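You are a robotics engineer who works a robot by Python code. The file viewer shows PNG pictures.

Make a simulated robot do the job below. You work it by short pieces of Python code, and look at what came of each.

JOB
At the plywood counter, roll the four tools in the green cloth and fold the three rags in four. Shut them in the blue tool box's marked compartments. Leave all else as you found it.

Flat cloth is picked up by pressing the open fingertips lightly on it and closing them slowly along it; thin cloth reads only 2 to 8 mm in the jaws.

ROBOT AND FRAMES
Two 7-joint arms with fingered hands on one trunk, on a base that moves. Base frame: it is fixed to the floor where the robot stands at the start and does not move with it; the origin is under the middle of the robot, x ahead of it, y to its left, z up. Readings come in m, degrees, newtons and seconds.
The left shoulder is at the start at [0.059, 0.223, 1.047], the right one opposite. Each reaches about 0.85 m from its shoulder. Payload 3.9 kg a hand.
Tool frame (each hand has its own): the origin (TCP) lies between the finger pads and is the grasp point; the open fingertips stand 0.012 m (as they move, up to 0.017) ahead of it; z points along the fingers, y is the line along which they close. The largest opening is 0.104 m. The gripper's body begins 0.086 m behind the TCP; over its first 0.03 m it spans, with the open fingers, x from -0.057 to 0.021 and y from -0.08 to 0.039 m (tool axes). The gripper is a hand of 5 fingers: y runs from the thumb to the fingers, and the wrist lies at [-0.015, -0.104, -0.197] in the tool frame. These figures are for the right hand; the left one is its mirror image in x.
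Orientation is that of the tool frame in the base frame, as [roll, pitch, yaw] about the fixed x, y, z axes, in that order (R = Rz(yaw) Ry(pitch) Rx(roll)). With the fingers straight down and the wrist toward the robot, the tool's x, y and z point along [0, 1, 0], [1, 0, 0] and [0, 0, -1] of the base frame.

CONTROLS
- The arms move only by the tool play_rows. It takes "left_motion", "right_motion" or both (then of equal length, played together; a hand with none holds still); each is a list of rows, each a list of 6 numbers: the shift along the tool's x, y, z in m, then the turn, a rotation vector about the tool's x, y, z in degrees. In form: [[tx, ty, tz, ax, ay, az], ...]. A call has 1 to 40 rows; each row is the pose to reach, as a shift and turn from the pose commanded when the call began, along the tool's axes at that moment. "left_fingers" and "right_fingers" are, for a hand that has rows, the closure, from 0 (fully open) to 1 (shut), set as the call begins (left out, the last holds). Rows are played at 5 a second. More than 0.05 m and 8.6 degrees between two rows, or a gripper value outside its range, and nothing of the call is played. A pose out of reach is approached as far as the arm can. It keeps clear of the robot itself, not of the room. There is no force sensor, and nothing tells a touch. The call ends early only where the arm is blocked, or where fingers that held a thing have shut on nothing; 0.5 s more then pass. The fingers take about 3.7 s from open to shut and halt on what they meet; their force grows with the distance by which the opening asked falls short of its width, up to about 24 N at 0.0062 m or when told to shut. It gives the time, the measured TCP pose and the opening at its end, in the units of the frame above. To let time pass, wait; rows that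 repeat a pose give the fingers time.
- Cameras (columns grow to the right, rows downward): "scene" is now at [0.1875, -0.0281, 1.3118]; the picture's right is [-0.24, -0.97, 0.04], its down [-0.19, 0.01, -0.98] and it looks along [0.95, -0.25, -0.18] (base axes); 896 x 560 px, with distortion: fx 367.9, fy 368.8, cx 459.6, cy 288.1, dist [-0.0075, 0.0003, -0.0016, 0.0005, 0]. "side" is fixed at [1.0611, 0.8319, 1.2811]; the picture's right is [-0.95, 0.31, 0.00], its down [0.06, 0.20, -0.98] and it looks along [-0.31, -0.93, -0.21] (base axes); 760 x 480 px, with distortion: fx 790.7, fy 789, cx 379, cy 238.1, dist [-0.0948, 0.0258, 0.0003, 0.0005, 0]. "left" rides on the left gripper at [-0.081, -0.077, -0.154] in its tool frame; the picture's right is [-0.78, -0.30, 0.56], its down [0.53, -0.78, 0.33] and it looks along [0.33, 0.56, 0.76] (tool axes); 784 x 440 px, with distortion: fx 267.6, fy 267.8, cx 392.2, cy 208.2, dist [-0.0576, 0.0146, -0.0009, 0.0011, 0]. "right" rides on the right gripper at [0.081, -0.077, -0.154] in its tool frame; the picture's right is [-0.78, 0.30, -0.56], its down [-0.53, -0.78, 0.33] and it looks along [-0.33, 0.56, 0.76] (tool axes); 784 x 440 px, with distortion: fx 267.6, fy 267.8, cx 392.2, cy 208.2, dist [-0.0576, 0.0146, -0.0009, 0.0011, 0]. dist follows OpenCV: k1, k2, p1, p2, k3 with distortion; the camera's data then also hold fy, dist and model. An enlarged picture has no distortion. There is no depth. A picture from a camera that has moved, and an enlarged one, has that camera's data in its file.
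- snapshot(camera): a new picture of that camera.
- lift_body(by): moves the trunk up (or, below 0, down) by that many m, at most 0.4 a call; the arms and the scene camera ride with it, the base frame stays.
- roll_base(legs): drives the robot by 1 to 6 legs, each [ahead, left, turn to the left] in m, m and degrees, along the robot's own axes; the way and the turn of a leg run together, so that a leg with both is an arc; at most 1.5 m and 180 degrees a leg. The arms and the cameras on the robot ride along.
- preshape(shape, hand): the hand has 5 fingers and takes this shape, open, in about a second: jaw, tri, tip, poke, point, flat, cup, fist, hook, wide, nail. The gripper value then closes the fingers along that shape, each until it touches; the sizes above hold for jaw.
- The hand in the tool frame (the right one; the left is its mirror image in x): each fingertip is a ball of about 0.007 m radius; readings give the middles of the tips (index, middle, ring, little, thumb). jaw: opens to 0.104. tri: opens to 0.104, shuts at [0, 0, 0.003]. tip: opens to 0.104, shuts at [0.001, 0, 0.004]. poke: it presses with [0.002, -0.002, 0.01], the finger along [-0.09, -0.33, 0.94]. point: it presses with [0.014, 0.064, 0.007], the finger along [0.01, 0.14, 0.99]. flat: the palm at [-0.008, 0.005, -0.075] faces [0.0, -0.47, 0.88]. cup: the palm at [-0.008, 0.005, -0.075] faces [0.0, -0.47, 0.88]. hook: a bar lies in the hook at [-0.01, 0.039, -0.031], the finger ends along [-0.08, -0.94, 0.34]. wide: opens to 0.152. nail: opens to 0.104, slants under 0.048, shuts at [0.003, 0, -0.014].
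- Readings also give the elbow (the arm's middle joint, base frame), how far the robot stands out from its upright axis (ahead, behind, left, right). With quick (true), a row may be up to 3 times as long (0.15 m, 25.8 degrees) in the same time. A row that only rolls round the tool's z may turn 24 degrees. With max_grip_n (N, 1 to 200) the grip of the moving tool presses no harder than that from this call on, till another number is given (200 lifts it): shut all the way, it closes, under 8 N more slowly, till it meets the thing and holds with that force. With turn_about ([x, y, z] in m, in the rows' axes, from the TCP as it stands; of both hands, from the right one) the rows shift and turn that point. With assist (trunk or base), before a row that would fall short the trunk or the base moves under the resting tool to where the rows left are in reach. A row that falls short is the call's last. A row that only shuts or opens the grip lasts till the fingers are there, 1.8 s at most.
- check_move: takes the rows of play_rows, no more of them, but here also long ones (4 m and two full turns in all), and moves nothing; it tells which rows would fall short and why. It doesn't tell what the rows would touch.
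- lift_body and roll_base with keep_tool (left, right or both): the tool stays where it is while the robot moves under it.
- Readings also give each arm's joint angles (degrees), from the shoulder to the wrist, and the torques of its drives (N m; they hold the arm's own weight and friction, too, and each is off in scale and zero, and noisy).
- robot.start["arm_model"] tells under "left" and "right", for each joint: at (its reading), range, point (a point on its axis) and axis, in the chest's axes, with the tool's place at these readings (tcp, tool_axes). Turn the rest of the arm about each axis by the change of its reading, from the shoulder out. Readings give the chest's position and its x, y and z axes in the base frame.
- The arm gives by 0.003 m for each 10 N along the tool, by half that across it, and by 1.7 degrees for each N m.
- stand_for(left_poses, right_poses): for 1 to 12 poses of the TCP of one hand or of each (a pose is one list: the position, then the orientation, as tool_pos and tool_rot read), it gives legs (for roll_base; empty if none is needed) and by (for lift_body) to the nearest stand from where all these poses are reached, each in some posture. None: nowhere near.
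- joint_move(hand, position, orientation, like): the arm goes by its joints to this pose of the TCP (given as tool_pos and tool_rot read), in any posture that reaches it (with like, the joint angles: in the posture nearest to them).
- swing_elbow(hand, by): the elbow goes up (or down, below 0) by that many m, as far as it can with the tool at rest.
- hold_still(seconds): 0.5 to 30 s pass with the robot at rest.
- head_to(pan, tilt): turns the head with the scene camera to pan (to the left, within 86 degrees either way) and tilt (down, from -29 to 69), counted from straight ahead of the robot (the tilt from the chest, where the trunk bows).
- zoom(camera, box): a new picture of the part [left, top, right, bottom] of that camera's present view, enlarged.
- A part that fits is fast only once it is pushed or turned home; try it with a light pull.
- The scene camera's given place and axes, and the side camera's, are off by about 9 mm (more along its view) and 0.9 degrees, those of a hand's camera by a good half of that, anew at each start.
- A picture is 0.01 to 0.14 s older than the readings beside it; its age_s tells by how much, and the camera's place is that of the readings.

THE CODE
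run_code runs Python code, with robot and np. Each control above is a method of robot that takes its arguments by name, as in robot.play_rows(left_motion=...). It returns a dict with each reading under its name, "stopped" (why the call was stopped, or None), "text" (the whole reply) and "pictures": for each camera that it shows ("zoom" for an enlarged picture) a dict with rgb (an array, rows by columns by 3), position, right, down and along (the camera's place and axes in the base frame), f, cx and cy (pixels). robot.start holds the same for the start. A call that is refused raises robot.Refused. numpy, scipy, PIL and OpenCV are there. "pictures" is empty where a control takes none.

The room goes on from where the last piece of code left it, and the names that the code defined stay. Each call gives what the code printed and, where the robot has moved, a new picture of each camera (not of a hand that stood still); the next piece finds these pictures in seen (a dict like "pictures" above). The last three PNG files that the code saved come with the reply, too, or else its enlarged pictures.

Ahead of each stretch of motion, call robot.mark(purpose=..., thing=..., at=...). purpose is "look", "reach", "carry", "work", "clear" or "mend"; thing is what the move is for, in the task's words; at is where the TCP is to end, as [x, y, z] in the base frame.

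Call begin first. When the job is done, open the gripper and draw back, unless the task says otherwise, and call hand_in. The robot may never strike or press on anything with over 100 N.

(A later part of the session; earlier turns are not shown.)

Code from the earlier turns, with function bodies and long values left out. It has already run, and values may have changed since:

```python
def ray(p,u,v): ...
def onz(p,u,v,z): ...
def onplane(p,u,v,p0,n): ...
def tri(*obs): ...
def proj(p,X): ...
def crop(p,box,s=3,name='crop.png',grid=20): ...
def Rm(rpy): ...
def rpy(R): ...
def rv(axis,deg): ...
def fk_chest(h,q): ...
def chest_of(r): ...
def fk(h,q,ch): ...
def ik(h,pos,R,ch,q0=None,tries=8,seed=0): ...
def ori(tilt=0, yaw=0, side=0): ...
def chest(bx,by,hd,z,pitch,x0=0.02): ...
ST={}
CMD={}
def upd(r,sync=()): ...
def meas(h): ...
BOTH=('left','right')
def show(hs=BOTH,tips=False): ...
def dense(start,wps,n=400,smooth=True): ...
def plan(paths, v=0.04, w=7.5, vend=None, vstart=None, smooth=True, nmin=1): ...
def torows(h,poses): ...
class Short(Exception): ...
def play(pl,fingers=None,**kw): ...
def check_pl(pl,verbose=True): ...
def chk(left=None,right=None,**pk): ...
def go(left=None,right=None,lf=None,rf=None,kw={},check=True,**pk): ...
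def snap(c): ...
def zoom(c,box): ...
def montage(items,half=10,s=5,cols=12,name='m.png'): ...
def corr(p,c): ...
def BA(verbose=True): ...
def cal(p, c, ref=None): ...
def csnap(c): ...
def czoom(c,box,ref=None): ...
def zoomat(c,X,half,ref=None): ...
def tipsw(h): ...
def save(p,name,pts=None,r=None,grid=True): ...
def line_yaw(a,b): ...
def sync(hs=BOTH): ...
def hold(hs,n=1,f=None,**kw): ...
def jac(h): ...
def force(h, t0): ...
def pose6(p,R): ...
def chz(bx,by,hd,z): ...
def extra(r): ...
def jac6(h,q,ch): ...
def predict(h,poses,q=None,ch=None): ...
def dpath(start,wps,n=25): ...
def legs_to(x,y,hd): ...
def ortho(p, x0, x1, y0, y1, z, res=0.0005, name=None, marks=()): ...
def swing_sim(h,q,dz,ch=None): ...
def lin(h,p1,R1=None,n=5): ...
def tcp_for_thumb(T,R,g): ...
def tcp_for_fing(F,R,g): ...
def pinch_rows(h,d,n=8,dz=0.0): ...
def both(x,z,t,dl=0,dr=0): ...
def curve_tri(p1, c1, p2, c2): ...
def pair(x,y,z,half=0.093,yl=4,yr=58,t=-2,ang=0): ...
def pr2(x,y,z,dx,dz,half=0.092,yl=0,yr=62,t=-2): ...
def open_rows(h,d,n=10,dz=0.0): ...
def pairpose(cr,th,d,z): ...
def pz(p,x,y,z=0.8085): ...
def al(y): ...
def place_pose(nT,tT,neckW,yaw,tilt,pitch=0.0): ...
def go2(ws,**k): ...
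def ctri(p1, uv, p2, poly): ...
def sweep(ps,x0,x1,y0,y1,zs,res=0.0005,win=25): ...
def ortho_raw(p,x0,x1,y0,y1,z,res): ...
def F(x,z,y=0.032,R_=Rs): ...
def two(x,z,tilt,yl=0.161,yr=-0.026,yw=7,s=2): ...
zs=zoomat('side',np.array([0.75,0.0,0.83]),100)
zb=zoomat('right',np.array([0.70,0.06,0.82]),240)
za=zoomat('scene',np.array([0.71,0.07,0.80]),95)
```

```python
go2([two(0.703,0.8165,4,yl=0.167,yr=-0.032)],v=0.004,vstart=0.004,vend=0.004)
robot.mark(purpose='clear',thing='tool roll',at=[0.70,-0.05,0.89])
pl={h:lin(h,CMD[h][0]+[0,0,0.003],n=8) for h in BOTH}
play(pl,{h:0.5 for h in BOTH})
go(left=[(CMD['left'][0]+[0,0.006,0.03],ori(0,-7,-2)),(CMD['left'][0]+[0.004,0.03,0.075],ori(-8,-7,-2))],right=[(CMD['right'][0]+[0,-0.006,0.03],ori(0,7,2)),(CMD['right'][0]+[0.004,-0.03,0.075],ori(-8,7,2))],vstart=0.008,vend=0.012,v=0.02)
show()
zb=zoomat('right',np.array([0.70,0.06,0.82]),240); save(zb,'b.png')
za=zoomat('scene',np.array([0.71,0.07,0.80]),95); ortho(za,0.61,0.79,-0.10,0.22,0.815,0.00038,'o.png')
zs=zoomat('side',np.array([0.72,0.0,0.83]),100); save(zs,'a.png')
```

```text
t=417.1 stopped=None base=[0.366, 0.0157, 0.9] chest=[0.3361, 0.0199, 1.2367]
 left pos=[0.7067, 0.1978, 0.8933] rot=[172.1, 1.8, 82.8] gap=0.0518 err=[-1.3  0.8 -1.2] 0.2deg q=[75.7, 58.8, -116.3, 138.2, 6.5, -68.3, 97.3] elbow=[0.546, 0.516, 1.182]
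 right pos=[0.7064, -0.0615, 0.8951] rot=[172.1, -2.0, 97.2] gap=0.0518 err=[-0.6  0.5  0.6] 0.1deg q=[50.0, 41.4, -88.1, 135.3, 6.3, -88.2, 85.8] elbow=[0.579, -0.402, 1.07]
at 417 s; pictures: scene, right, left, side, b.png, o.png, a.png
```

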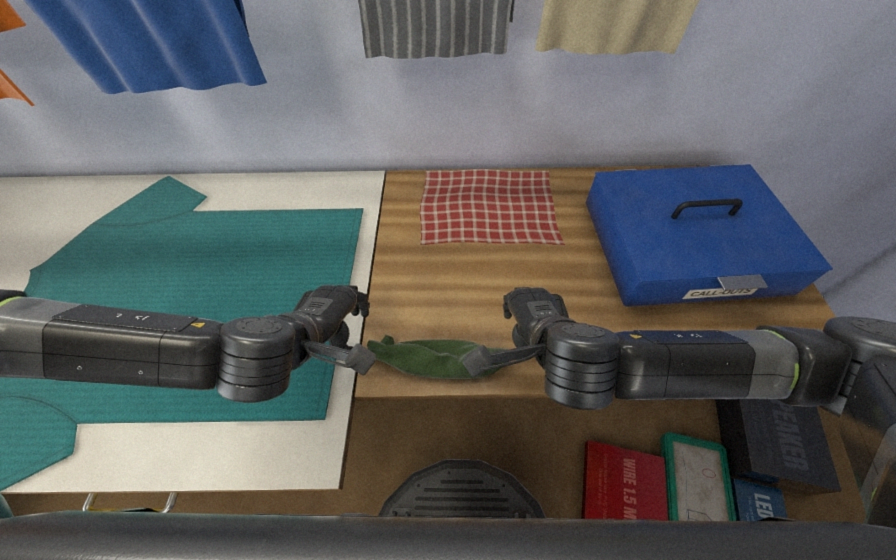

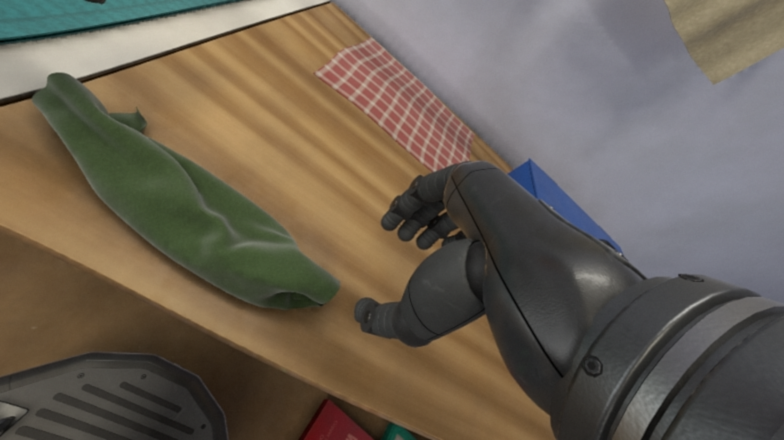

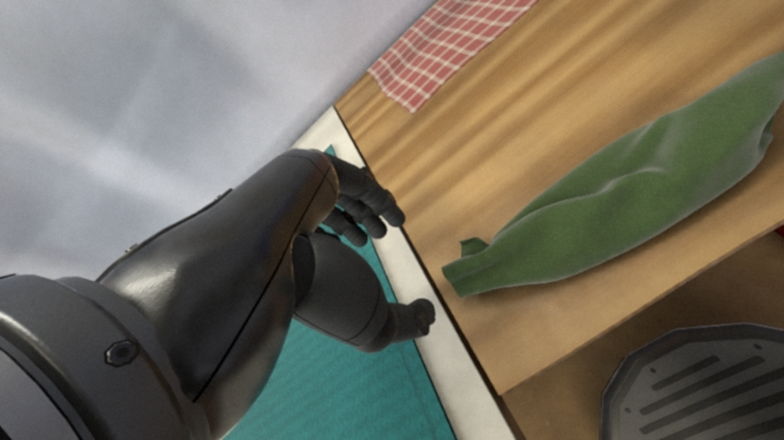

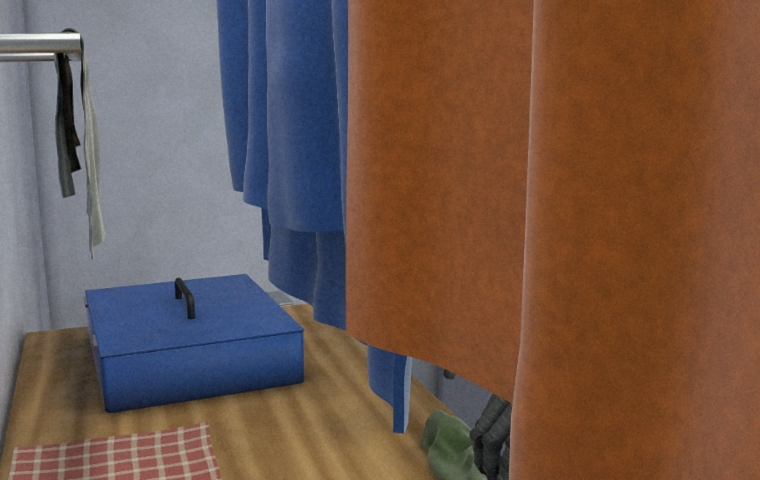

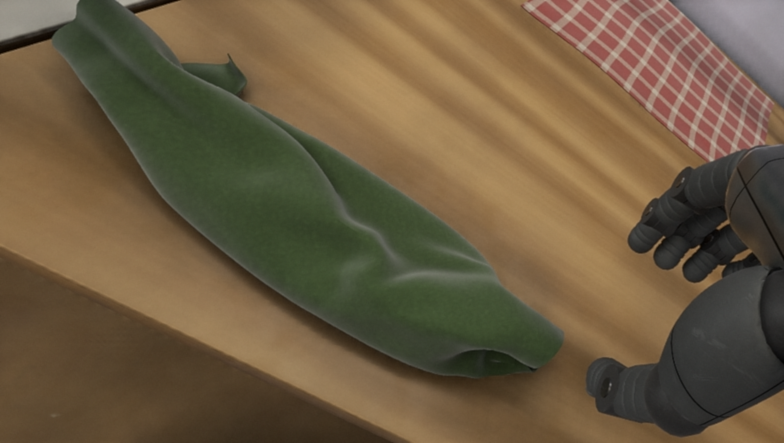

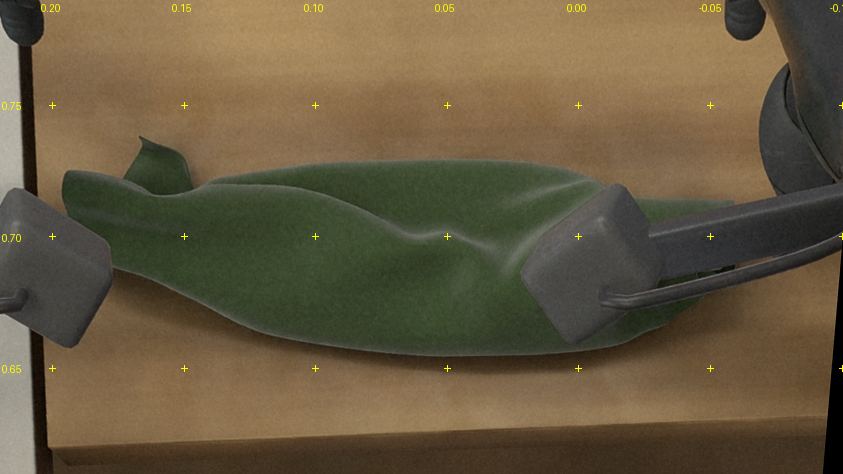

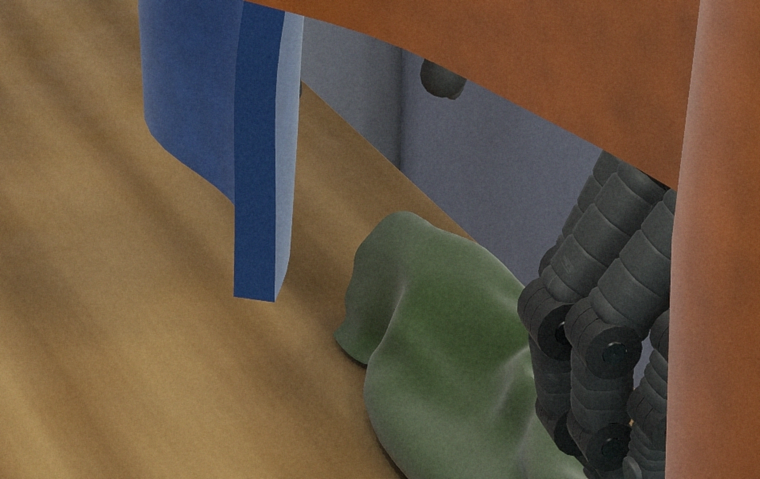

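```python
robot.mark(purpose='look',thing='rags on the rail',at=list(CMD['right'][0]))
r=upd(robot.head_to(pan=-8,tilt=40),BOTH)
sA=csnap('scene'); print(sA['position'])
zB=zoomat('scene',np.array([1.09,-0.21,1.22]),125); save(zB,'a.png')
zG=zoomat('scene',np.array([1.09,0.07,1.22]),125); save(zG,'b.png')
zS=czoom('side',[0,0,200,280]); save(zS,'c.png')
```

```text
[0.4462 0.0053 1.4499]
at 418 s; pictures: scene, side, a.png, b.png, c.png
```

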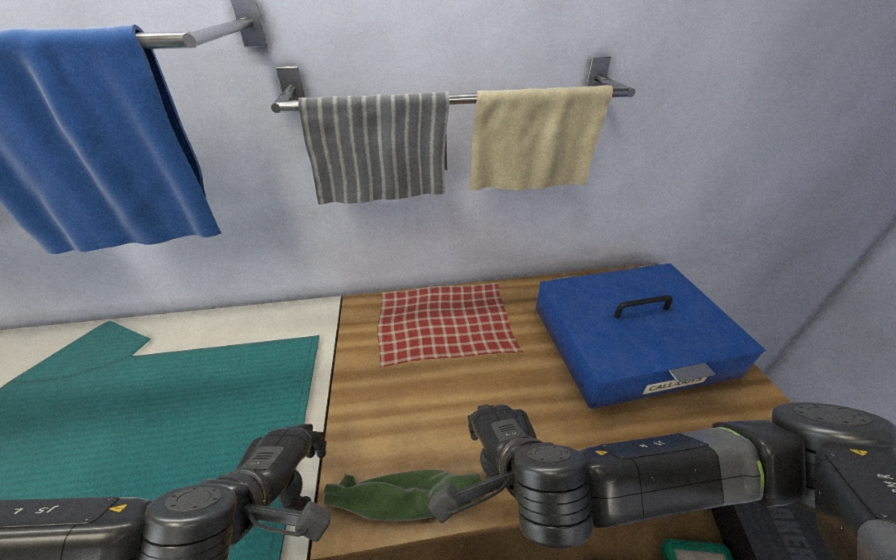

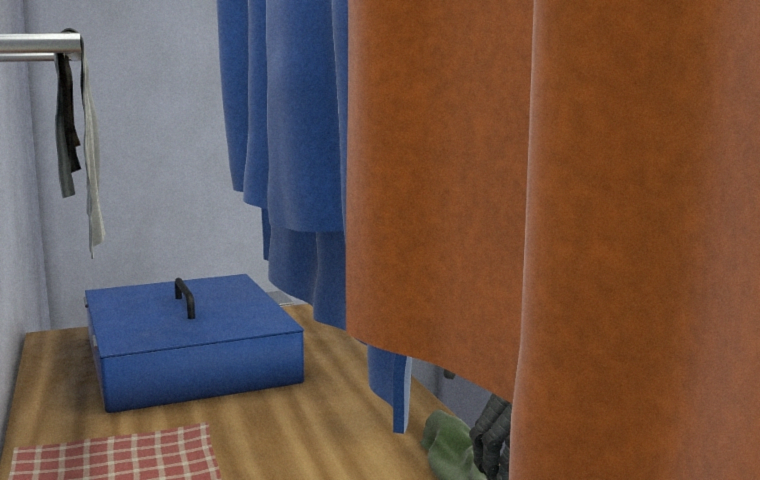

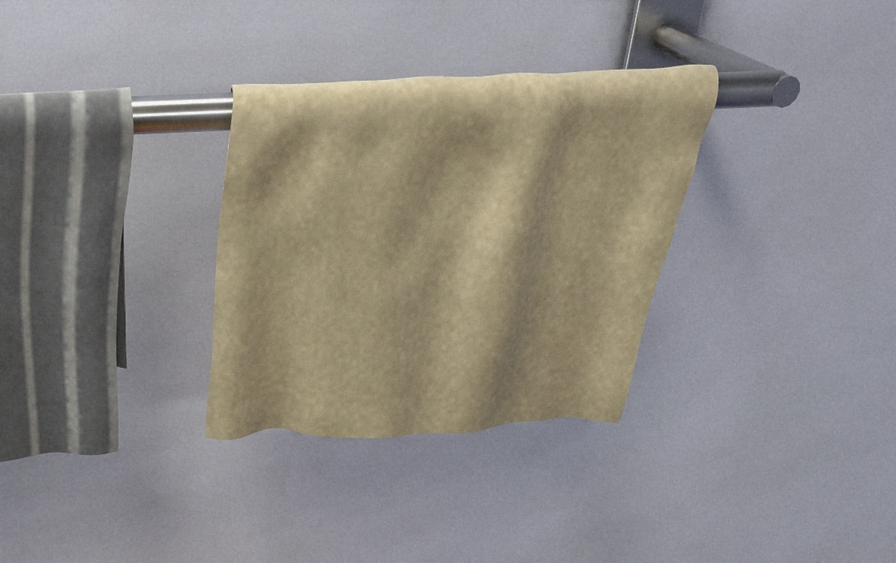

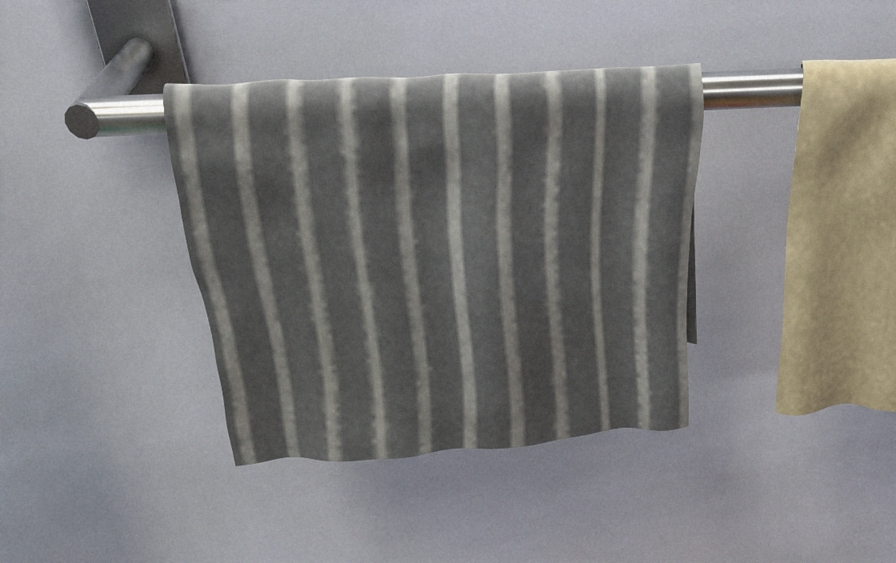

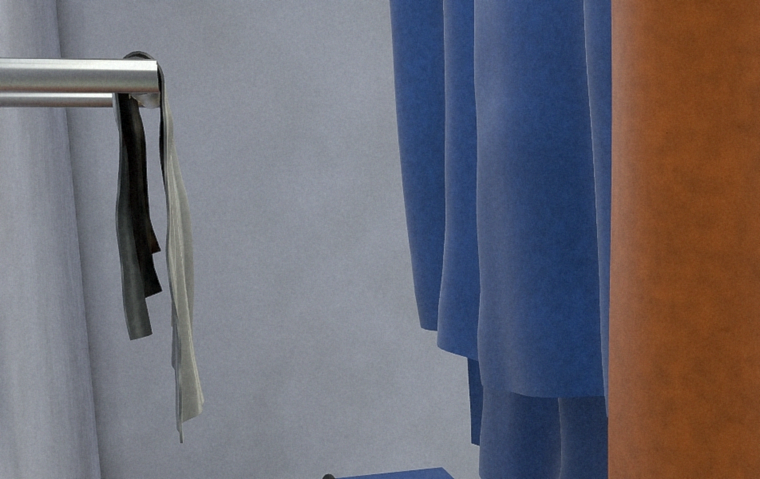

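```python
A_=tri((zG,82,121),(zS,158,76)); print('rod end L',A_); A_=A_[0]
B_=onz(zB,786,90,A_[2]); print('rod end R',B_, proj(zS,B_))
print('grey FLL',tri((zG,236,465),(zS,181,443)))
print('grey back LR',tri((zG,697,344),(zS,161,291)))
rc=zoomat('right',np.array([1.10,-0.22,1.16]),110); save(rc,'a.png')
lc=csnap('left'); print(proj(lc,np.array([[1.09,0.07,1.13],[1.09,-0.2,1.13]])))
print('rail pts',onz(zG,130,118,A_[2]),onz(zG,750,90,A_[2]),onz(zB,180,114,A_[2]),onz(zB,745,90,A_[2]))
```

```text
rod end L (array([1.0879, 0.2162, 1.2977]), [0.0002, 0.0002])
rod end R [ 1.1173 -0.3759  1.2977] [[155.7778  99.8995]]
grey FLL (array([1.0909, 0.1923, 1.1315]), [0.0006, 0.0006])
grey back LR (array([ 1.1077, -0.0492,  1.1761]), [0.0015, 0.0015])
[[  234.9274  -199.1336]
 [  508.6538 -1090.3695]]
rail pts [1.0914 0.197  1.2977] [ 1.1067 -0.0765  1.2977] [ 1.1069 -0.0766  1.2977] [ 1.1197 -0.3561  1.2977]
at 418 s; pictures: a.png
```

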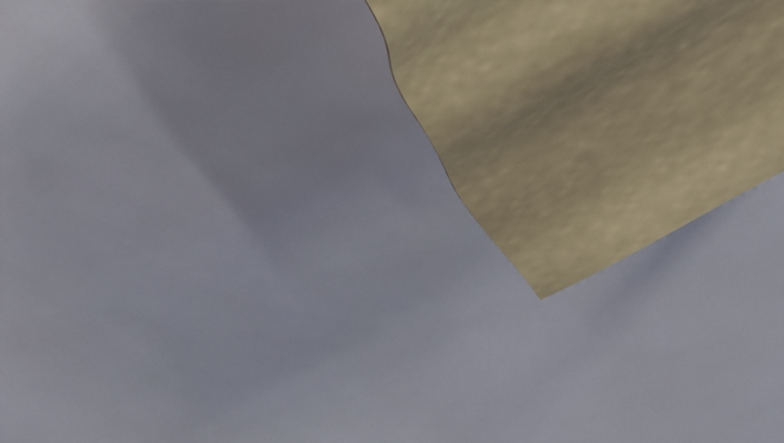

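```python
print('beige FLR',tri((zB,621,423),(rc,541,298)))
ra=np.array([1.0935,0.2162,1.2977]); rb=np.array([1.1225,-0.3759,1.2977]); ru=(ra-rb)/np.linalg.norm(ra-rb); rn_=np.array([ru[1],-ru[0],0]); RYAW=np.degrees(np.arctan2(rn_[1],rn_[0])); print(RYAW)
def onfront(p,u,v,off=-0.009): return onplane(p,u,v,ra+rn_*off,rn_)
try:
    for n_,p_,uv in [('beige top L',zB,(232,112)),('beige top R',zB,(718,92)),('beige low L',zB,(207,438)),('beige low R',zB,(621,423)),('grey top L',zG,(165,115)),('grey top R',zG,(703,92)),('grey low R',zG,(688,428)),('rail top',zG,(750,72)),('rail bot',zG,(750,108))]:
        print(n_,np.round(onfront(p_,*uv,off=-0.009 if 'rail' not in n_ else 0),4))
except Exception as e: print(e)
print(ST['chest position'],[k for k in ST if 'chest' in k or 'stand' in k or 'out' in k])
```

```text
beige FLR (array([ 1.1031, -0.3225,  1.1353]), [0.0011, 0.0011])
2.804004190646039
(p, u, v, p0, n)
beige top L [ 1.1    -0.0998  1.2994]
beige top R [ 1.1116 -0.3383  1.299 ]
beige low L [ 1.0995 -0.0908  1.1406]
beige low R [ 1.1111 -0.3278  1.131 ]
grey top L [1.0862 0.1807 1.2996]
grey top R [ 1.0977 -0.0539  1.2995]
grey low R [ 1.0972 -0.0425  1.1362]
rail top [ 1.1078 -0.0766  1.305 ]
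rail bot [ 1.1078 -0.0767  1.2897]
(h, pos, R, ch, q0=None, tries=8, seed=0)
[0.336, 0.0199, 1.2367] ['stands out', 'chest position', 'chest axes', 'left hand out of reach, approached as far as the arm can', "left joints allow a turn about the tool's z of", "right joints allow a turn about the tool's z of"]
at 418 s; pictures: none, as the robot has not moved
```

```python
def railp(y): return np.array([1.0935+(0.2162-y)*0.049,y,1.2977])
def trypath(stand,paths,every=3,q0=None,start=None):
    ch=chz(*stand); c0=chest_of(ST)
    for h,w_ in paths.items():
        if start: st=start[h]
        else:
            p,R_=CMD[h]; T=ch[1]@c0[1].T; st=(ch[0]+T@(p-c0[0]),T@R_)
        out=predict(h,dpath(st,w_,n=12*len(w_)),q=None if q0 is None else q0[h],ch=ch)
        print(h,'start',np.round(st[0],3))
        for o in out[::every]+[out[-1]]: print('  ',np.round(o[0]),np.round(o[1],3),np.round(o[2],3),round(o[3],4))
pL=railp(-0.122); pR=railp(-0.312)
def rw(p,back,dz,tilt,yw): return (p-rn_*back+[0,0,dz],ori(tilt,RYAW+yw))
paths={'left':[(np.array([0.88,0.02,1.08]),ori(-45,-10)),rw(pL,0.09,-0.02,-82,-5),rw(pL,0.0,0,-90,-5),rw(pL,0.10,0.02,-75,-5),(np.array([0.90,-0.05,1.02]),ori(-25,-6)),(np.array([0.80,-0.05,0.82]),ori(-25,-6))],
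       'right':[(np.array([0.88,-0.25,1.08]),ori(-45,5)),rw(pR,0.09,-0.02,-82,5),rw(pR,0.0,0,-90,5),rw(pR,0.10,0.02,-75,5),(np.array([0.90,-0.24,1.02]),ori(-25,6)),(np.array([0.80,-0.24,0.82]),ori(-25,6))]}
trypath((0.44,-0.05,-12,1.237),paths,every=4)
```

```text
left start [0.817 0.046 0.894]
   [  75.   58. -116.  138.    6.  -69.   98.] [0.732 0.393 1.179] [0.7   0.111 1.073] 0.0
   [  77.   58. -113.  144.   -2.  -80.  100.] [0.735 0.392 1.185] [0.685 0.104 1.106] 0.0071
   [  80.   53. -111.  144.   -8.  -90.  102.] [0.756 0.37  1.192] [0.688 0.083 1.123] 0.0222
   [  91.   46. -117.  144.  -11. -101.  108.] [0.784 0.334 1.231] [0.687 0.061 1.142] 0.016
   [  98.   38. -115.  142.   -9. -108.  107.] [0.802 0.296 1.266] [0.693 0.029 1.172] 0.0
   [ 102.   29. -111.  131.   -9. -109.  105.] [0.816 0.246 1.287] [ 0.721 -0.026  1.193] 0.0
   [ 104.   21. -110.  118.  -12. -107.  104.] [0.821 0.203 1.301] [ 0.76  -0.078  1.205] 0.0
   [ 104.   17. -112.  105.  -18. -103.  106.] [0.822 0.181 1.305] [ 0.813 -0.104  1.202] 0.0
   [ 103.   16. -115.   88.  -24.  -91.  114.] [0.824 0.175 1.296] [ 0.901 -0.1    1.196] 0.0
   [ 106.   18. -111.   96.  -17.  -93.  109.] [0.819 0.186 1.316] [ 0.863 -0.101  1.23 ] 0.0
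   [ 110.   19. -104.  111.   -3. -101.  100.] [0.812 0.193 1.338] [ 0.784 -0.102  1.275] 0.0
   [ 109.   22. -100.  118.    7. -104.   98.] [0.813 0.205 1.333] [ 0.751 -0.087  1.283] 0.0
   [ 104.   25.  -99.  125.   13. -105.  100.] [0.817 0.225 1.306] [ 0.734 -0.062  1.258] 0.0
   [  98.   29. -102.  130.   15. -104.  103.] [0.818 0.247 1.269] [ 0.727 -0.037  1.216] 0.0
   [  91.   32. -105.  131.   16. -100.  106.] [0.815 0.263 1.233] [ 0.725 -0.019  1.172] 0.0
   [  84.   31. -109.  131.   13.  -99.  110.] [0.814 0.259 1.198] [ 0.711 -0.017  1.124] 0.0
   [  76.   28. -116.  128.    3. -102.  116.] [0.81  0.242 1.155] [ 0.682 -0.017  1.062] 0.0
   [  68.   24. -122.  124.   -5. -105.  121.] [0.799 0.224 1.11 ] [ 0.65  -0.017  1.001] 0.0
   [  62.   21. -125.  118.  -10. -106.  125.] [0.784 0.21  1.076] [ 0.625 -0.017  0.955] 0.0
right start [ 0.759 -0.206  0.895]
   [ 50.  42. -88. 135.   6. -87.  86.] [ 0.558 -0.509  1.071] [ 0.627 -0.214  1.076] 0.0
   [ 54.  46. -86. 138.   1. -83.  84.] [ 0.556 -0.526  1.095] [ 0.631 -0.232  1.104] 0.0
   [ 58.  50. -84. 139.  -4. -76.  82.] [ 0.548 -0.541  1.119] [ 0.642 -0.253  1.126] 0.0
   [ 61.  53. -81. 137.  -9. -66.  83.] [ 0.538 -0.554  1.137] [ 0.662 -0.277  1.142] 0.0
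   [ 64.  55. -77. 132. -14. -57.  86.] [ 0.534 -0.56   1.151] [ 0.69  -0.301  1.162] 0.0
   [ 66.  56. -72. 125. -20. -48.  91.] [ 0.534 -0.562  1.161] [ 0.724 -0.327  1.187] 0.0
   [ 66.  53. -66. 116. -31. -40.  99.] [ 0.549 -0.555  1.157] [ 0.768 -0.35   1.204] 0.0
   [ 63.  44. -59. 102. -50. -32. 111.] [ 0.583 -0.526  1.132] [ 0.827 -0.36   1.202] 0.0
   [ 65.  29. -54.  78. -81. -25. 136.] [ 0.643 -0.467  1.122] [ 0.915 -0.355  1.195] 0.0
   [ 68.  37. -57.  90. -50. -26. 111.] [ 0.621 -0.5    1.143] [ 0.874 -0.358  1.231] 0.0
   [ 80.  51. -69. 109. -17. -36.  93.] [ 0.571 -0.552  1.205] [ 0.795 -0.361  1.276] 0.0
   [ 86.  55. -76. 117.   1. -42.  85.] [ 0.554 -0.563  1.229] [ 0.76  -0.347  1.283] 0.0
   [ 87.  55. -81. 123.   8. -50.  81.] [ 0.556 -0.562  1.227] [ 0.74  -0.323  1.258] 0.0
   [ 83.  52. -86. 126.  11. -56.  81.] [ 0.569 -0.554  1.212] [ 0.73  -0.297  1.216] 0.0
   [ 79.  49. -90. 126.  13. -60.  80.] [ 0.582 -0.544  1.192] [ 0.726 -0.278  1.173] 0.0
   [ 73.  48. -94. 126.   9. -61.  82.] [ 0.577 -0.542  1.168] [ 0.711 -0.274  1.125] 0.0
   [ 64.  49. -97. 126.  -5. -61.  88.] [ 0.558 -0.542  1.133] [ 0.681 -0.274  1.063] 0.0
   [  54.   49. -100.  123.  -19.  -60.   94.] [ 0.538 -0.538  1.1  ] [ 0.649 -0.274  1.001] 0.0
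   [  48.   48. -102.  119.  -29.  -59.   99.] [ 0.524 -0.532  1.078] [ 0.625 -0.274  0.955] 0.0
at 418 s; pictures: none, as the robot has not moved
```

```python
def mk(yl,yr):
    pL=railp(yl); pR=railp(yr)
    return {'left':[(np.array([0.90,0.5*(yl+0.12),1.06]),ori(-40,-12)),rw(pL,0.09,-0.025,-82,-7),rw(pL,0.0,0,-90,-5),rw(pL,0.10,0.02,-75,-5),(np.array([0.96,-0.012,1.0]),ori(-30,-6)),(np.array([0.815,-0.012,0.82]),ori(-22,-6))],
       'right':[(np.array([0.90,0.5*(yr-0.13),1.06]),ori(-40,5)),rw(pR,0.09,-0.025,-82,5),rw(pR,0.0,0,-90,5),rw(pR,0.10,0.02,-75,5),(np.array([0.96,-0.205,1.0]),ori(-30,6)),(np.array([0.815,-0.205,0.82]),ori(-22,6))]}
trypath((0.43,-0.06,-2,1.237),mk(-0.122,-0.312),every=6)
trypath((0.43,-0.06,-2,1.237),mk(0.159,-0.030),every=6)
```

```text
left start [0.784 0.1   0.894]
   [  75.   58. -116.  138.    6.  -69.   98.] [0.641 0.427 1.179] [0.658 0.143 1.073] 0.0
   [  79.   50. -110.  138.    1.  -78.   99.] [0.679 0.396 1.187] [0.674 0.103 1.111] 0.0
   [  84.   41. -105.  134.   -4.  -83.   99.] [0.715 0.358 1.201] [0.698 0.061 1.141] 0.0
   [  88.   29. -101.  125.  -11.  -91.   98.] [0.754 0.294 1.219] [ 0.723 -0.004  1.171] 0.0
   [ 92.  16. -99. 110. -19. -92.  98.] [0.775 0.227 1.244] [ 0.764 -0.072  1.198] 0.0
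   [  94.   10. -101.   88.  -31.  -84.  106.] [0.779 0.191 1.251] [ 0.853 -0.098  1.197] 0.0
   [ 96.  10. -99.  87. -25. -82. 103.] [0.779 0.189 1.267] [ 0.859 -0.101  1.231] 0.0
   [ 99.  13. -91. 105.  -7. -91.  91.] [0.774 0.21  1.284] [ 0.776 -0.093  1.28 ] 0.0
   [ 92.  22. -92. 114.   1. -90.  91.] [0.767 0.259 1.247] [ 0.765 -0.044  1.238] 0.0
   [ 83.  31. -97. 118.   2. -83.  95.] [0.746 0.307 1.198] [0.77  0.008 1.161] 0.0
   [  76.   33. -101.  115.    3.  -78.   97.] [0.734 0.316 1.161] [0.765 0.022 1.094] 0.0
   [  66.   32. -107.  117.   -6.  -82.  103.] [0.719 0.31  1.111] [0.71  0.021 1.021] 0.0
   [  57.   30. -113.  117.  -15.  -87.  108.] [0.698 0.301 1.066] [0.647 0.021 0.964] 0.0
right start [ 0.772 -0.158  0.895]
   [ 50.  42. -88. 135.   6. -87.  86.] [ 0.626 -0.492  1.071] [ 0.643 -0.189  1.076] 0.0
   [ 56.  48. -84. 137.   0. -83.  84.] [ 0.622 -0.519  1.108] [ 0.664 -0.219  1.113] 0.0
   [ 61.  54. -80. 136.  -7. -73.  84.] [ 0.609 -0.543  1.14 ] [ 0.693 -0.252  1.142] 0.0
   [ 64.  62. -74. 131. -16. -59.  90.] [ 0.581 -0.568  1.168] [ 0.727 -0.302  1.173] 0.0
   [ 65.  64. -67. 120. -32. -46. 103.] [ 0.574 -0.573  1.176] [ 0.777 -0.349  1.199] 0.0
   [ 65.  50. -61.  96. -59. -37. 122.] [ 0.634 -0.529  1.15 ] [ 0.88  -0.357  1.197] 0.0
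   [ 71.  54. -63. 102. -42. -36. 110.] [ 0.626 -0.543  1.176] [ 0.859 -0.358  1.238] 0.0
   [ 82.  64. -72. 119.  -7. -44.  89.] [ 0.586 -0.573  1.221] [ 0.785 -0.351  1.279] 0.0
   [ 80.  59. -78. 123.   1. -55.  84.] [ 0.609 -0.559  1.209] [ 0.771 -0.304  1.235] 0.0
   [ 73.  50. -85. 121.   1. -62.  85.] [ 0.643 -0.528  1.171] [ 0.772 -0.255  1.158] 0.0
   [ 66.  47. -89. 118.   0. -64.  86.] [ 0.645 -0.515  1.139] [ 0.763 -0.239  1.092] 0.0
   [ 55.  48. -94. 120. -12. -66.  93.] [ 0.62  -0.517  1.101] [ 0.708 -0.239  1.02 ] 0.0
   [ 45.  48. -99. 121. -23. -69.  98.] [ 0.592 -0.517  1.069] [ 0.647 -0.238  0.964] 0.0
left start [0.784 0.1   0.894]
   [  75.   58. -116.  138.    6.  -69.   98.] [0.641 0.427 1.179] [0.658 0.143 1.073] 0.0
   [  82.   67. -113.  140.   -2.  -63.   96.] [0.604 0.454 1.207] [0.676 0.175 1.112] 0.0
   [  86.   72. -108.  137.  -11.  -56.   98.] [0.583 0.465 1.221] [0.701 0.197 1.144] 0.0
   [  89.   70. -102.  135.  -21.  -60.  103.] [0.591 0.462 1.229] [0.726 0.195 1.18 ] 0.0
   [ 90.  65. -97. 125. -35. -64. 110.] [0.621 0.446 1.233] [0.776 0.187 1.201] 0.0
   [ 89.  51. -95.  99. -49. -61. 123.] [0.682 0.399 1.227] [0.891 0.183 1.195] 0.0
   [ 97.  62. -94. 123. -23. -63. 103.] [0.634 0.438 1.256] [0.79  0.178 1.259] 0.0
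   [102.  60. -95. 128.  -4. -68.  94.] [0.642 0.431 1.27 ] [0.761 0.152 1.276] 0.0
   [ 95.  48. -98. 127.   1. -77.  95.] [0.695 0.385 1.254] [0.759 0.09  1.225] 0.0
   [  86.   36. -102.  120.    3.  -80.   98.] [0.735 0.33  1.212] [0.768 0.034 1.153] 0.0
   [  79.   32. -105.  115.    4.  -77.  101.] [0.739 0.312 1.174] [0.765 0.022 1.09 ] 0.0
   [  69.   31. -111.  117.   -5.  -82.  107.] [0.727 0.305 1.124] [0.71  0.021 1.02 ] 0.0
   [  60.   28. -117.  117.  -13.  -88.  111.] [0.709 0.295 1.078] [0.647 0.021 0.964] 0.0
right start [ 0.772 -0.158  0.895]
   [ 50.  42. -88. 135.   6. -87.  86.] [ 0.626 -0.492  1.071] [ 0.643 -0.189  1.076] 0.0
   [ 57.  33. -86. 132.  -1. -93.  84.] [ 0.67  -0.449  1.079] [ 0.664 -0.148  1.11 ] 0.0
   [ 64.  26. -85. 127.  -9. -93.  82.] [ 0.704 -0.416  1.103] [ 0.692 -0.115  1.141] 0.0
   [ 71.  22. -83. 121. -19. -88.  82.] [ 0.727 -0.397  1.136] [ 0.723 -0.096  1.174] 0.0
   [ 77.  19. -82. 110. -31. -78.  87.] [ 0.742 -0.381  1.167] [ 0.775 -0.081  1.201] 0.0
   [ 80.  12. -83.  83. -48. -63. 106.] [ 0.754 -0.344  1.183] [ 0.889 -0.073  1.195] 0.0
   [ 83.  17. -79. 101. -29. -71.  88.] [ 0.751 -0.369  1.203] [ 0.816 -0.077  1.251] 0.0
   [ 84.  22. -76. 113. -10. -79.  79.] [ 0.743 -0.397  1.21 ] [ 0.771 -0.103  1.278] 0.0
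   [ 78.  35. -77. 121.  -3. -76.  80.] [ 0.705 -0.461  1.18 ] [ 0.764 -0.168  1.23 ] 0.0
   [ 69.  45. -81. 121.   0. -67.  82.] [ 0.658 -0.509  1.152] [ 0.77  -0.227  1.157] 0.0
   [ 63.  47. -85. 118.   1. -64.  83.] [ 0.641 -0.514  1.128] [ 0.765 -0.239  1.093] 0.0
   [ 52.  48. -90. 120. -11. -65.  90.] [ 0.613 -0.517  1.091] [ 0.71  -0.239  1.021] 0.0
   [ 42.  48. -95. 121. -23. -68.  96.] [ 0.582 -0.517  1.061] [ 0.647 -0.238  0.964] 0.0
at 418 s; pictures: none, as the robot has not moved
```

```python
pL=railp(-0.122); pR=railp(-0.312)
robot.mark(purpose='reach',thing='beige rag',at=list(pR))
r=upd(robot.roll_base(legs=legs_to(0.43,-0.06,-2)),BOTH); show()
go(left=[(np.array([0.90,0.01,1.06]),ori(-40,-12)),rw(pL,0.10,-0.035,-80,-7),rw(pL,0.05,0,-90,-5)],
   right=[(np.array([0.90,-0.225,1.06]),ori(-40,5)),rw(pR,0.10,-0.035,-80,5),rw(pR,0.05,0,-90,5)],lf=0.58,rf=0.58,v=0.045)
show(tips=True)
```

```text
t=420.1 stopped=None base=[0.431, -0.0593, -2.2] chest=[0.3998, -0.0538, 1.2367]
 left pos=[0.7795, 0.1037, 0.8936] rot=[171.7, 1.8, 79.6] gap=0.0518 err=[0. 0. 0.] 0.0deg q=[75.4, 58.7, -116.3, 138.3, 5.7, -68.5, 97.6] elbow=[0.636, 0.431, 1.181]
 right pos=[0.7658, -0.1547, 0.8948] rot=[172.1, -2.0, 94.1] gap=0.0518 err=[0. 0. 0.] 0.0deg q=[50.0, 41.4, -88.0, 135.3, 6.4, -88.1, 85.8] elbow=[0.62, -0.488, 1.07]
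t=424.3 stopped=None base=[0.4309, -0.0591, -2.2] chest=[0.4014, -0.0557, 1.2367]
 left pos=[1.0607, -0.1238, 1.2984] rot=[89.9, 0.0, 87.6] gap=0.0437 err=[0.6 0.6 0.7] 0.2deg q=[93.5, 9.0, -101.7, 84.3, -35.3, -84.6, 108.1] elbow=[0.775, 0.186, 1.251]
   tips=[[1.0648, -0.1299, 1.327], [1.065, -0.1138, 1.3273], [1.0622, -0.0974, 1.329], [1.051, -0.0808, 1.3294], [1.0639, -0.1237, 1.2678]] tq=[25.16, 0.55, 6.18, -2.21, -0.88, -0.24, 0.0]
 right pos=[1.0695, -0.314, 1.2983] rot=[90.1, 0.2, 98.0] gap=0.044 err=[0.1 0.4 0.6] 0.3deg q=[63.6, 49.2, -59.3, 95.9, -65.4, -37.4, 125.9] elbow=[0.628, -0.523, 1.144]
   tips=[[1.0729, -0.3071, 1.3276], [1.0754, -0.3239, 1.3273], [1.0737, -0.3405, 1.3276], [1.0637, -0.3571, 1.3304], [1.0725, -0.3136, 1.2681]] tq=[21.65, 3.36, 5.72, 0.18, -0.4, -0.19, 0.04]
at 424 s; pictures: scene, right, left, side
```

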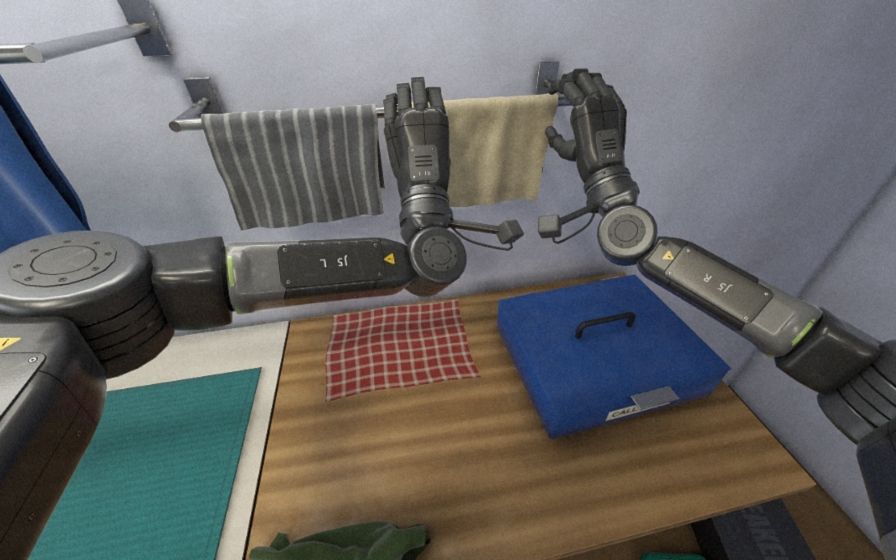

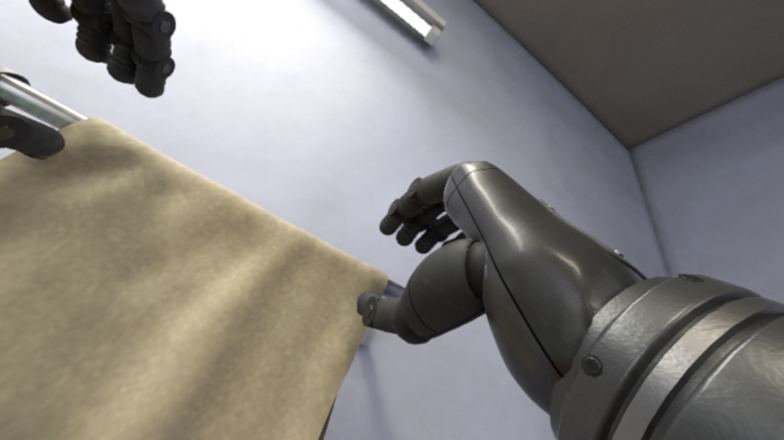

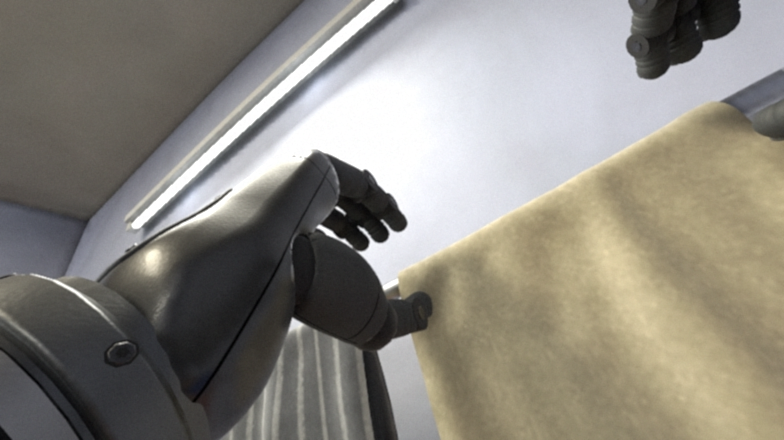

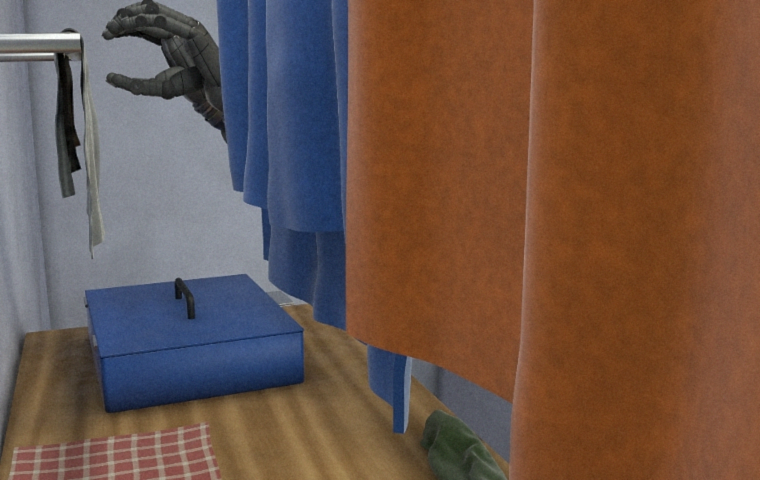

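```python
def railpts(y0,y1,r=0.00765):
    return [railp(y)+r*(np.cos(t)*rn_+np.sin(t)*np.array([0,0,1])) for y in (y0,y1) for t in np.linspace(0,2*np.pi,12,endpoint=False)]
z1=zoomat('right',railp(-0.09),80); save(z1,'a.png',railpts(-0.07,-0.09))
z2=zoomat('left',railp(-0.345),80); save(z2,'b.png',railpts(-0.345,-0.362))
z3=czoom('side',[30,0,190,100]); save(z3,'c.png',railpts(-0.122,-0.312)+list(tipsw('left'))+list(tipsw('right')))
```

```text
at 424 s; pictures: a.png, b.png, c.png
```

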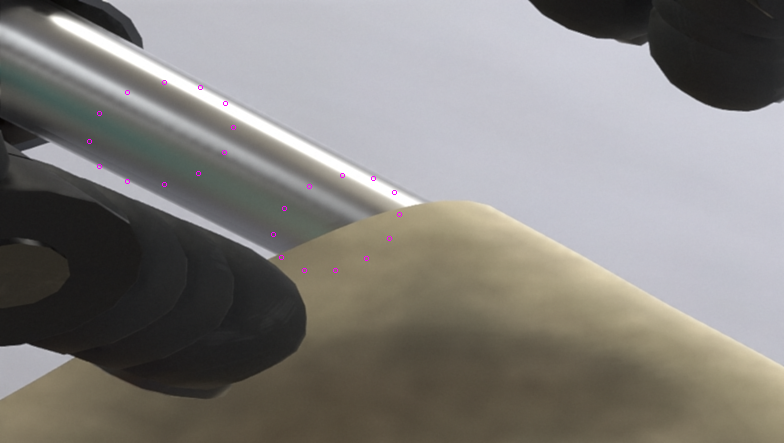

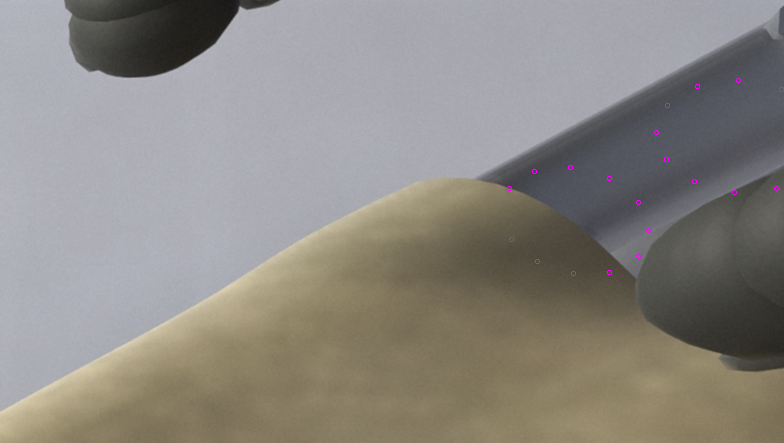

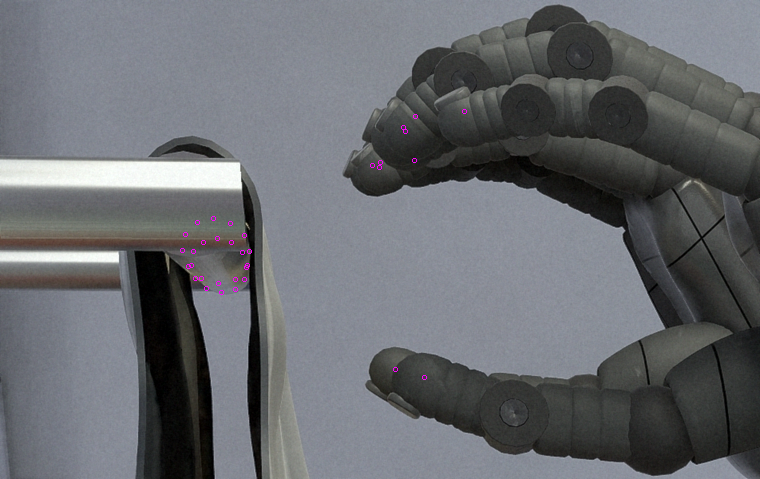

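```python
wl=rw(pL,0.0,0.0007,-90,-5); wr=rw(pR,0.001,0.0012,-90,5)
go(left=[wl],right=[wr],v=0.015,vend=0.005)
hold(BOTH,1,0.90,max_grip_n=9); hold(BOTH,1)
show(tips=True)
z3=czoom('side',[30,0,190,100]); save(z3,'c.png')
z1=zoomat('right',railp(-0.12),90); save(z1,'a.png')
z2=zoomat('left',railp(-0.31),90); save(z2,'b.png')
```

```text
t=428.4 stopped=None base=[0.4309, -0.0591, -2.2] chest=[0.4012, -0.0553, 1.2382]
 left pos=[1.1105, -0.1208, 1.3007] rot=[89.8, -0.2, 87.8] gap=0.0126 err=[0.4 1.2 2.3] 0.3deg q=[92.8, 6.1, -101.8, 71.3, -36.4, -76.6, 114.0] elbow=[0.776, 0.169, 1.248]
   tips=[[1.1152, -0.1271, 1.3152], [1.1166, -0.11, 1.3142], [1.1116, -0.0948, 1.3135], [1.1003, -0.0781, 1.3109], [1.1135, -0.1209, 1.2863]] tq=[23.31, 0.53, 4.97, -1.78, -0.13, 0.08, 0.12]
 right pos=[1.1186, -0.3118, 1.3006] rot=[90.0, 0.3, 98.0] gap=0.0133 err=[0.2 0.2 1.7] 0.4deg q=[66.6, 41.8, -59.1, 82.5, -74.3, -33.2, 134.1] elbow=[0.66, -0.493, 1.145]
   tips=[[1.1217, -0.3047, 1.3142], [1.1247, -0.3221, 1.3143], [1.1241, -0.3389, 1.3141], [1.1125, -0.3553, 1.3107], [1.1219, -0.311, 1.2843]] tq=[20.63, 2.92, 4.42, 0.77, -0.12, -0.11, 0.13]
at 429 s; pictures: scene, right, left, side, c.png, a.png, b.png
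```

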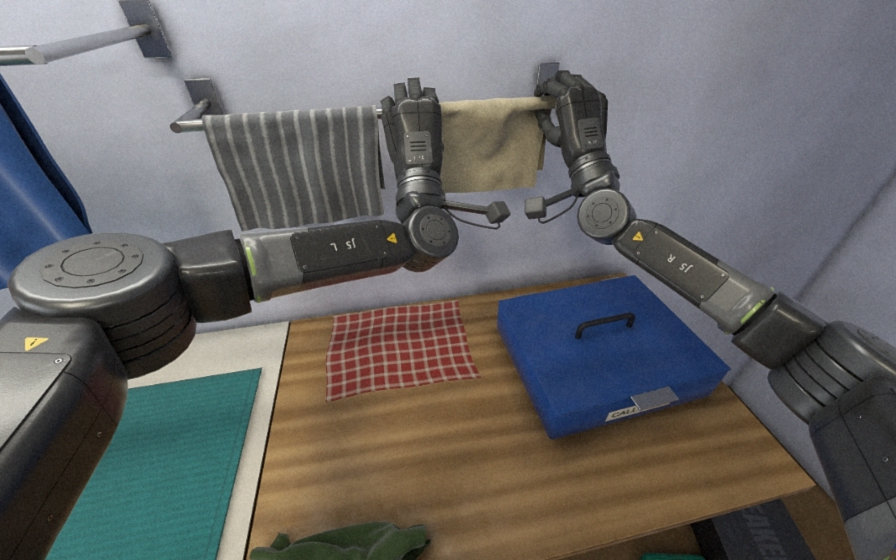

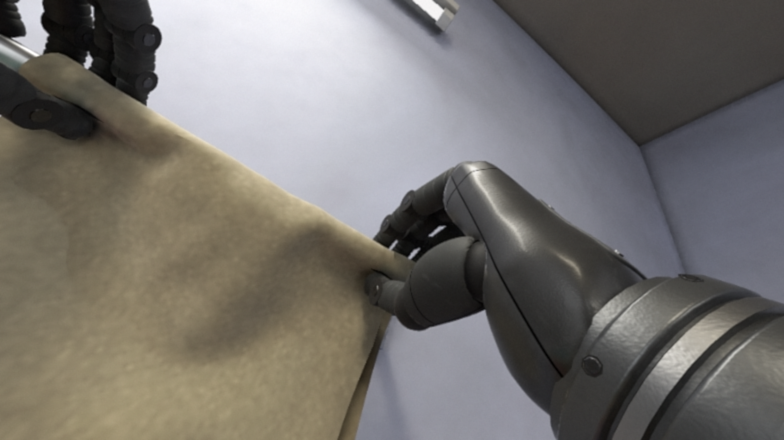

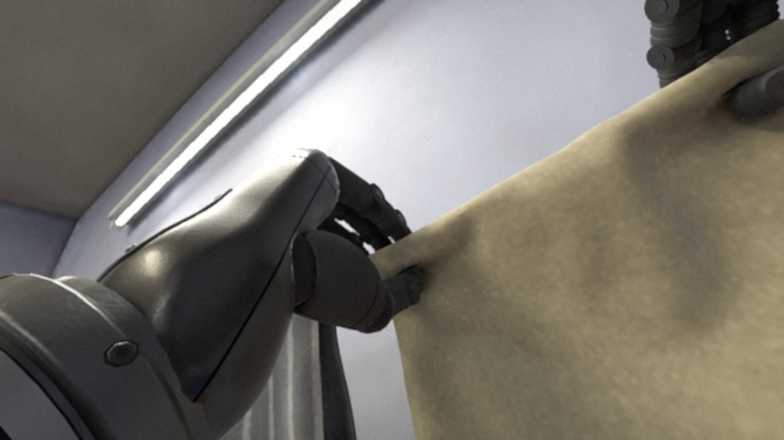

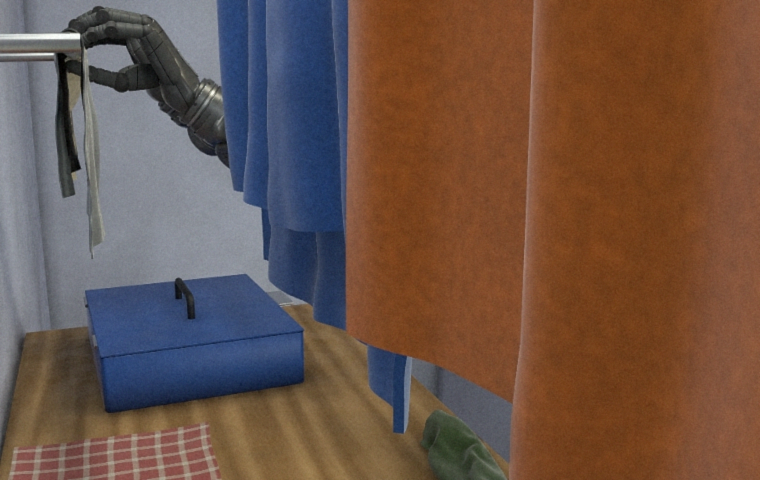

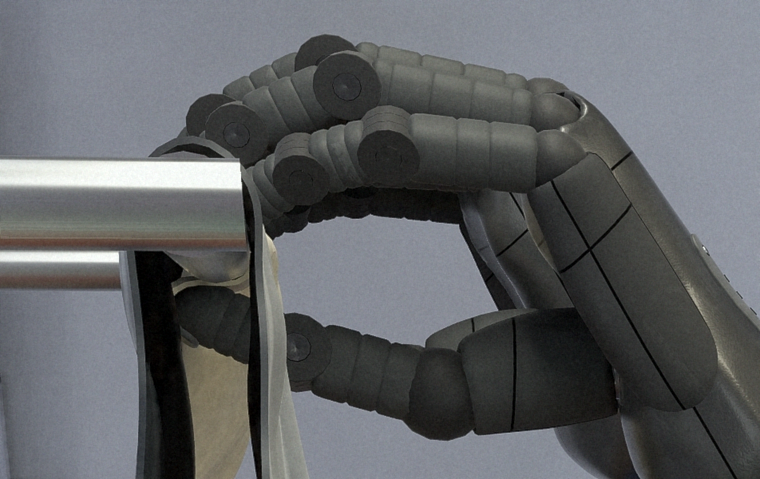

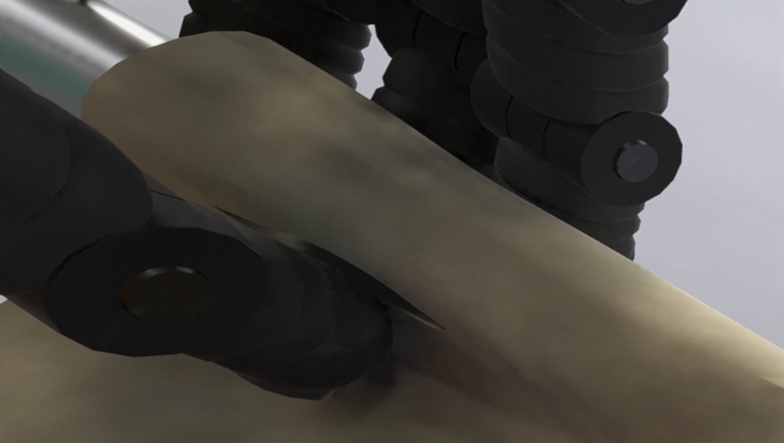

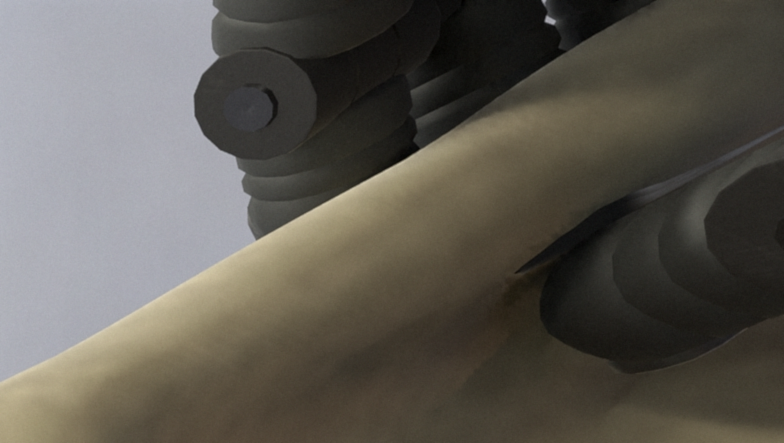

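```python
robot.mark(purpose='work',thing='beige rag',at=list(pR-0.04*rn_))
bk=[0.002,0.0045,0.007,0.0095,0.012,0.014,0.016,0.018,0.020,0.022,0.026,0.032,0.04]
pl={'left':[rw(pL,b,0.002,-90,-5) for b in bk],'right':[rw(pR,b+0.001,0.002,-90,5) for b in bk]}
try: play(pl,{h:1.0 for h in BOTH},max_grip_n=10)
except Short as e: print(e)
show(tips=True)
z3=czoom('side',[30,0,190,100]); save(z3,'c.png')
```

```text
t=432.6 stopped=None base=[0.4308, -0.0591, -2.2] chest=[0.4014, -0.0558, 1.2372]
 left pos=[1.0691, -0.1238, 1.3002] rot=[89.9, 0.0, 87.7] gap=0.0067 err=[-1.   0.2  0.5] 0.1deg q=[93.4, 8.6, -101.5, 82.3, -35.4, -83.1, 108.9] elbow=[0.775, 0.1841, 1.251]
   tips=[[1.0731, -0.1302, 1.3086], [1.073, -0.1133, 1.3066], [1.07, -0.0966, 1.3046], [1.0585, -0.0807, 1.308], [1.0705, -0.1248, 1.2935]] tq=[24.74, 0.62, 6.19, -2.58, -0.79, -0.12, 0.12]
 right pos=[1.0775, -0.3141, 1.3003] rot=[90.1, 0.2, 98.0] gap=0.007 err=[-0.9 -0.1  0.6] 0.3deg q=[64.1, 48.0, -59.0, 93.9, -66.2, -36.5, 126.7] elbow=[0.633, -0.519, 1.144]
   tips=[[1.0794, -0.3075, 1.3088], [1.0818, -0.324, 1.3073], [1.0811, -0.3411, 1.3084], [1.0722, -0.3567, 1.3057], [1.0783, -0.3136, 1.293]] tq=[22.23, 3.09, 5.69, 0.5, -0.44, -0.2, 0.03]
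at 433 s; pictures: scene, right, left, side, c.png
```

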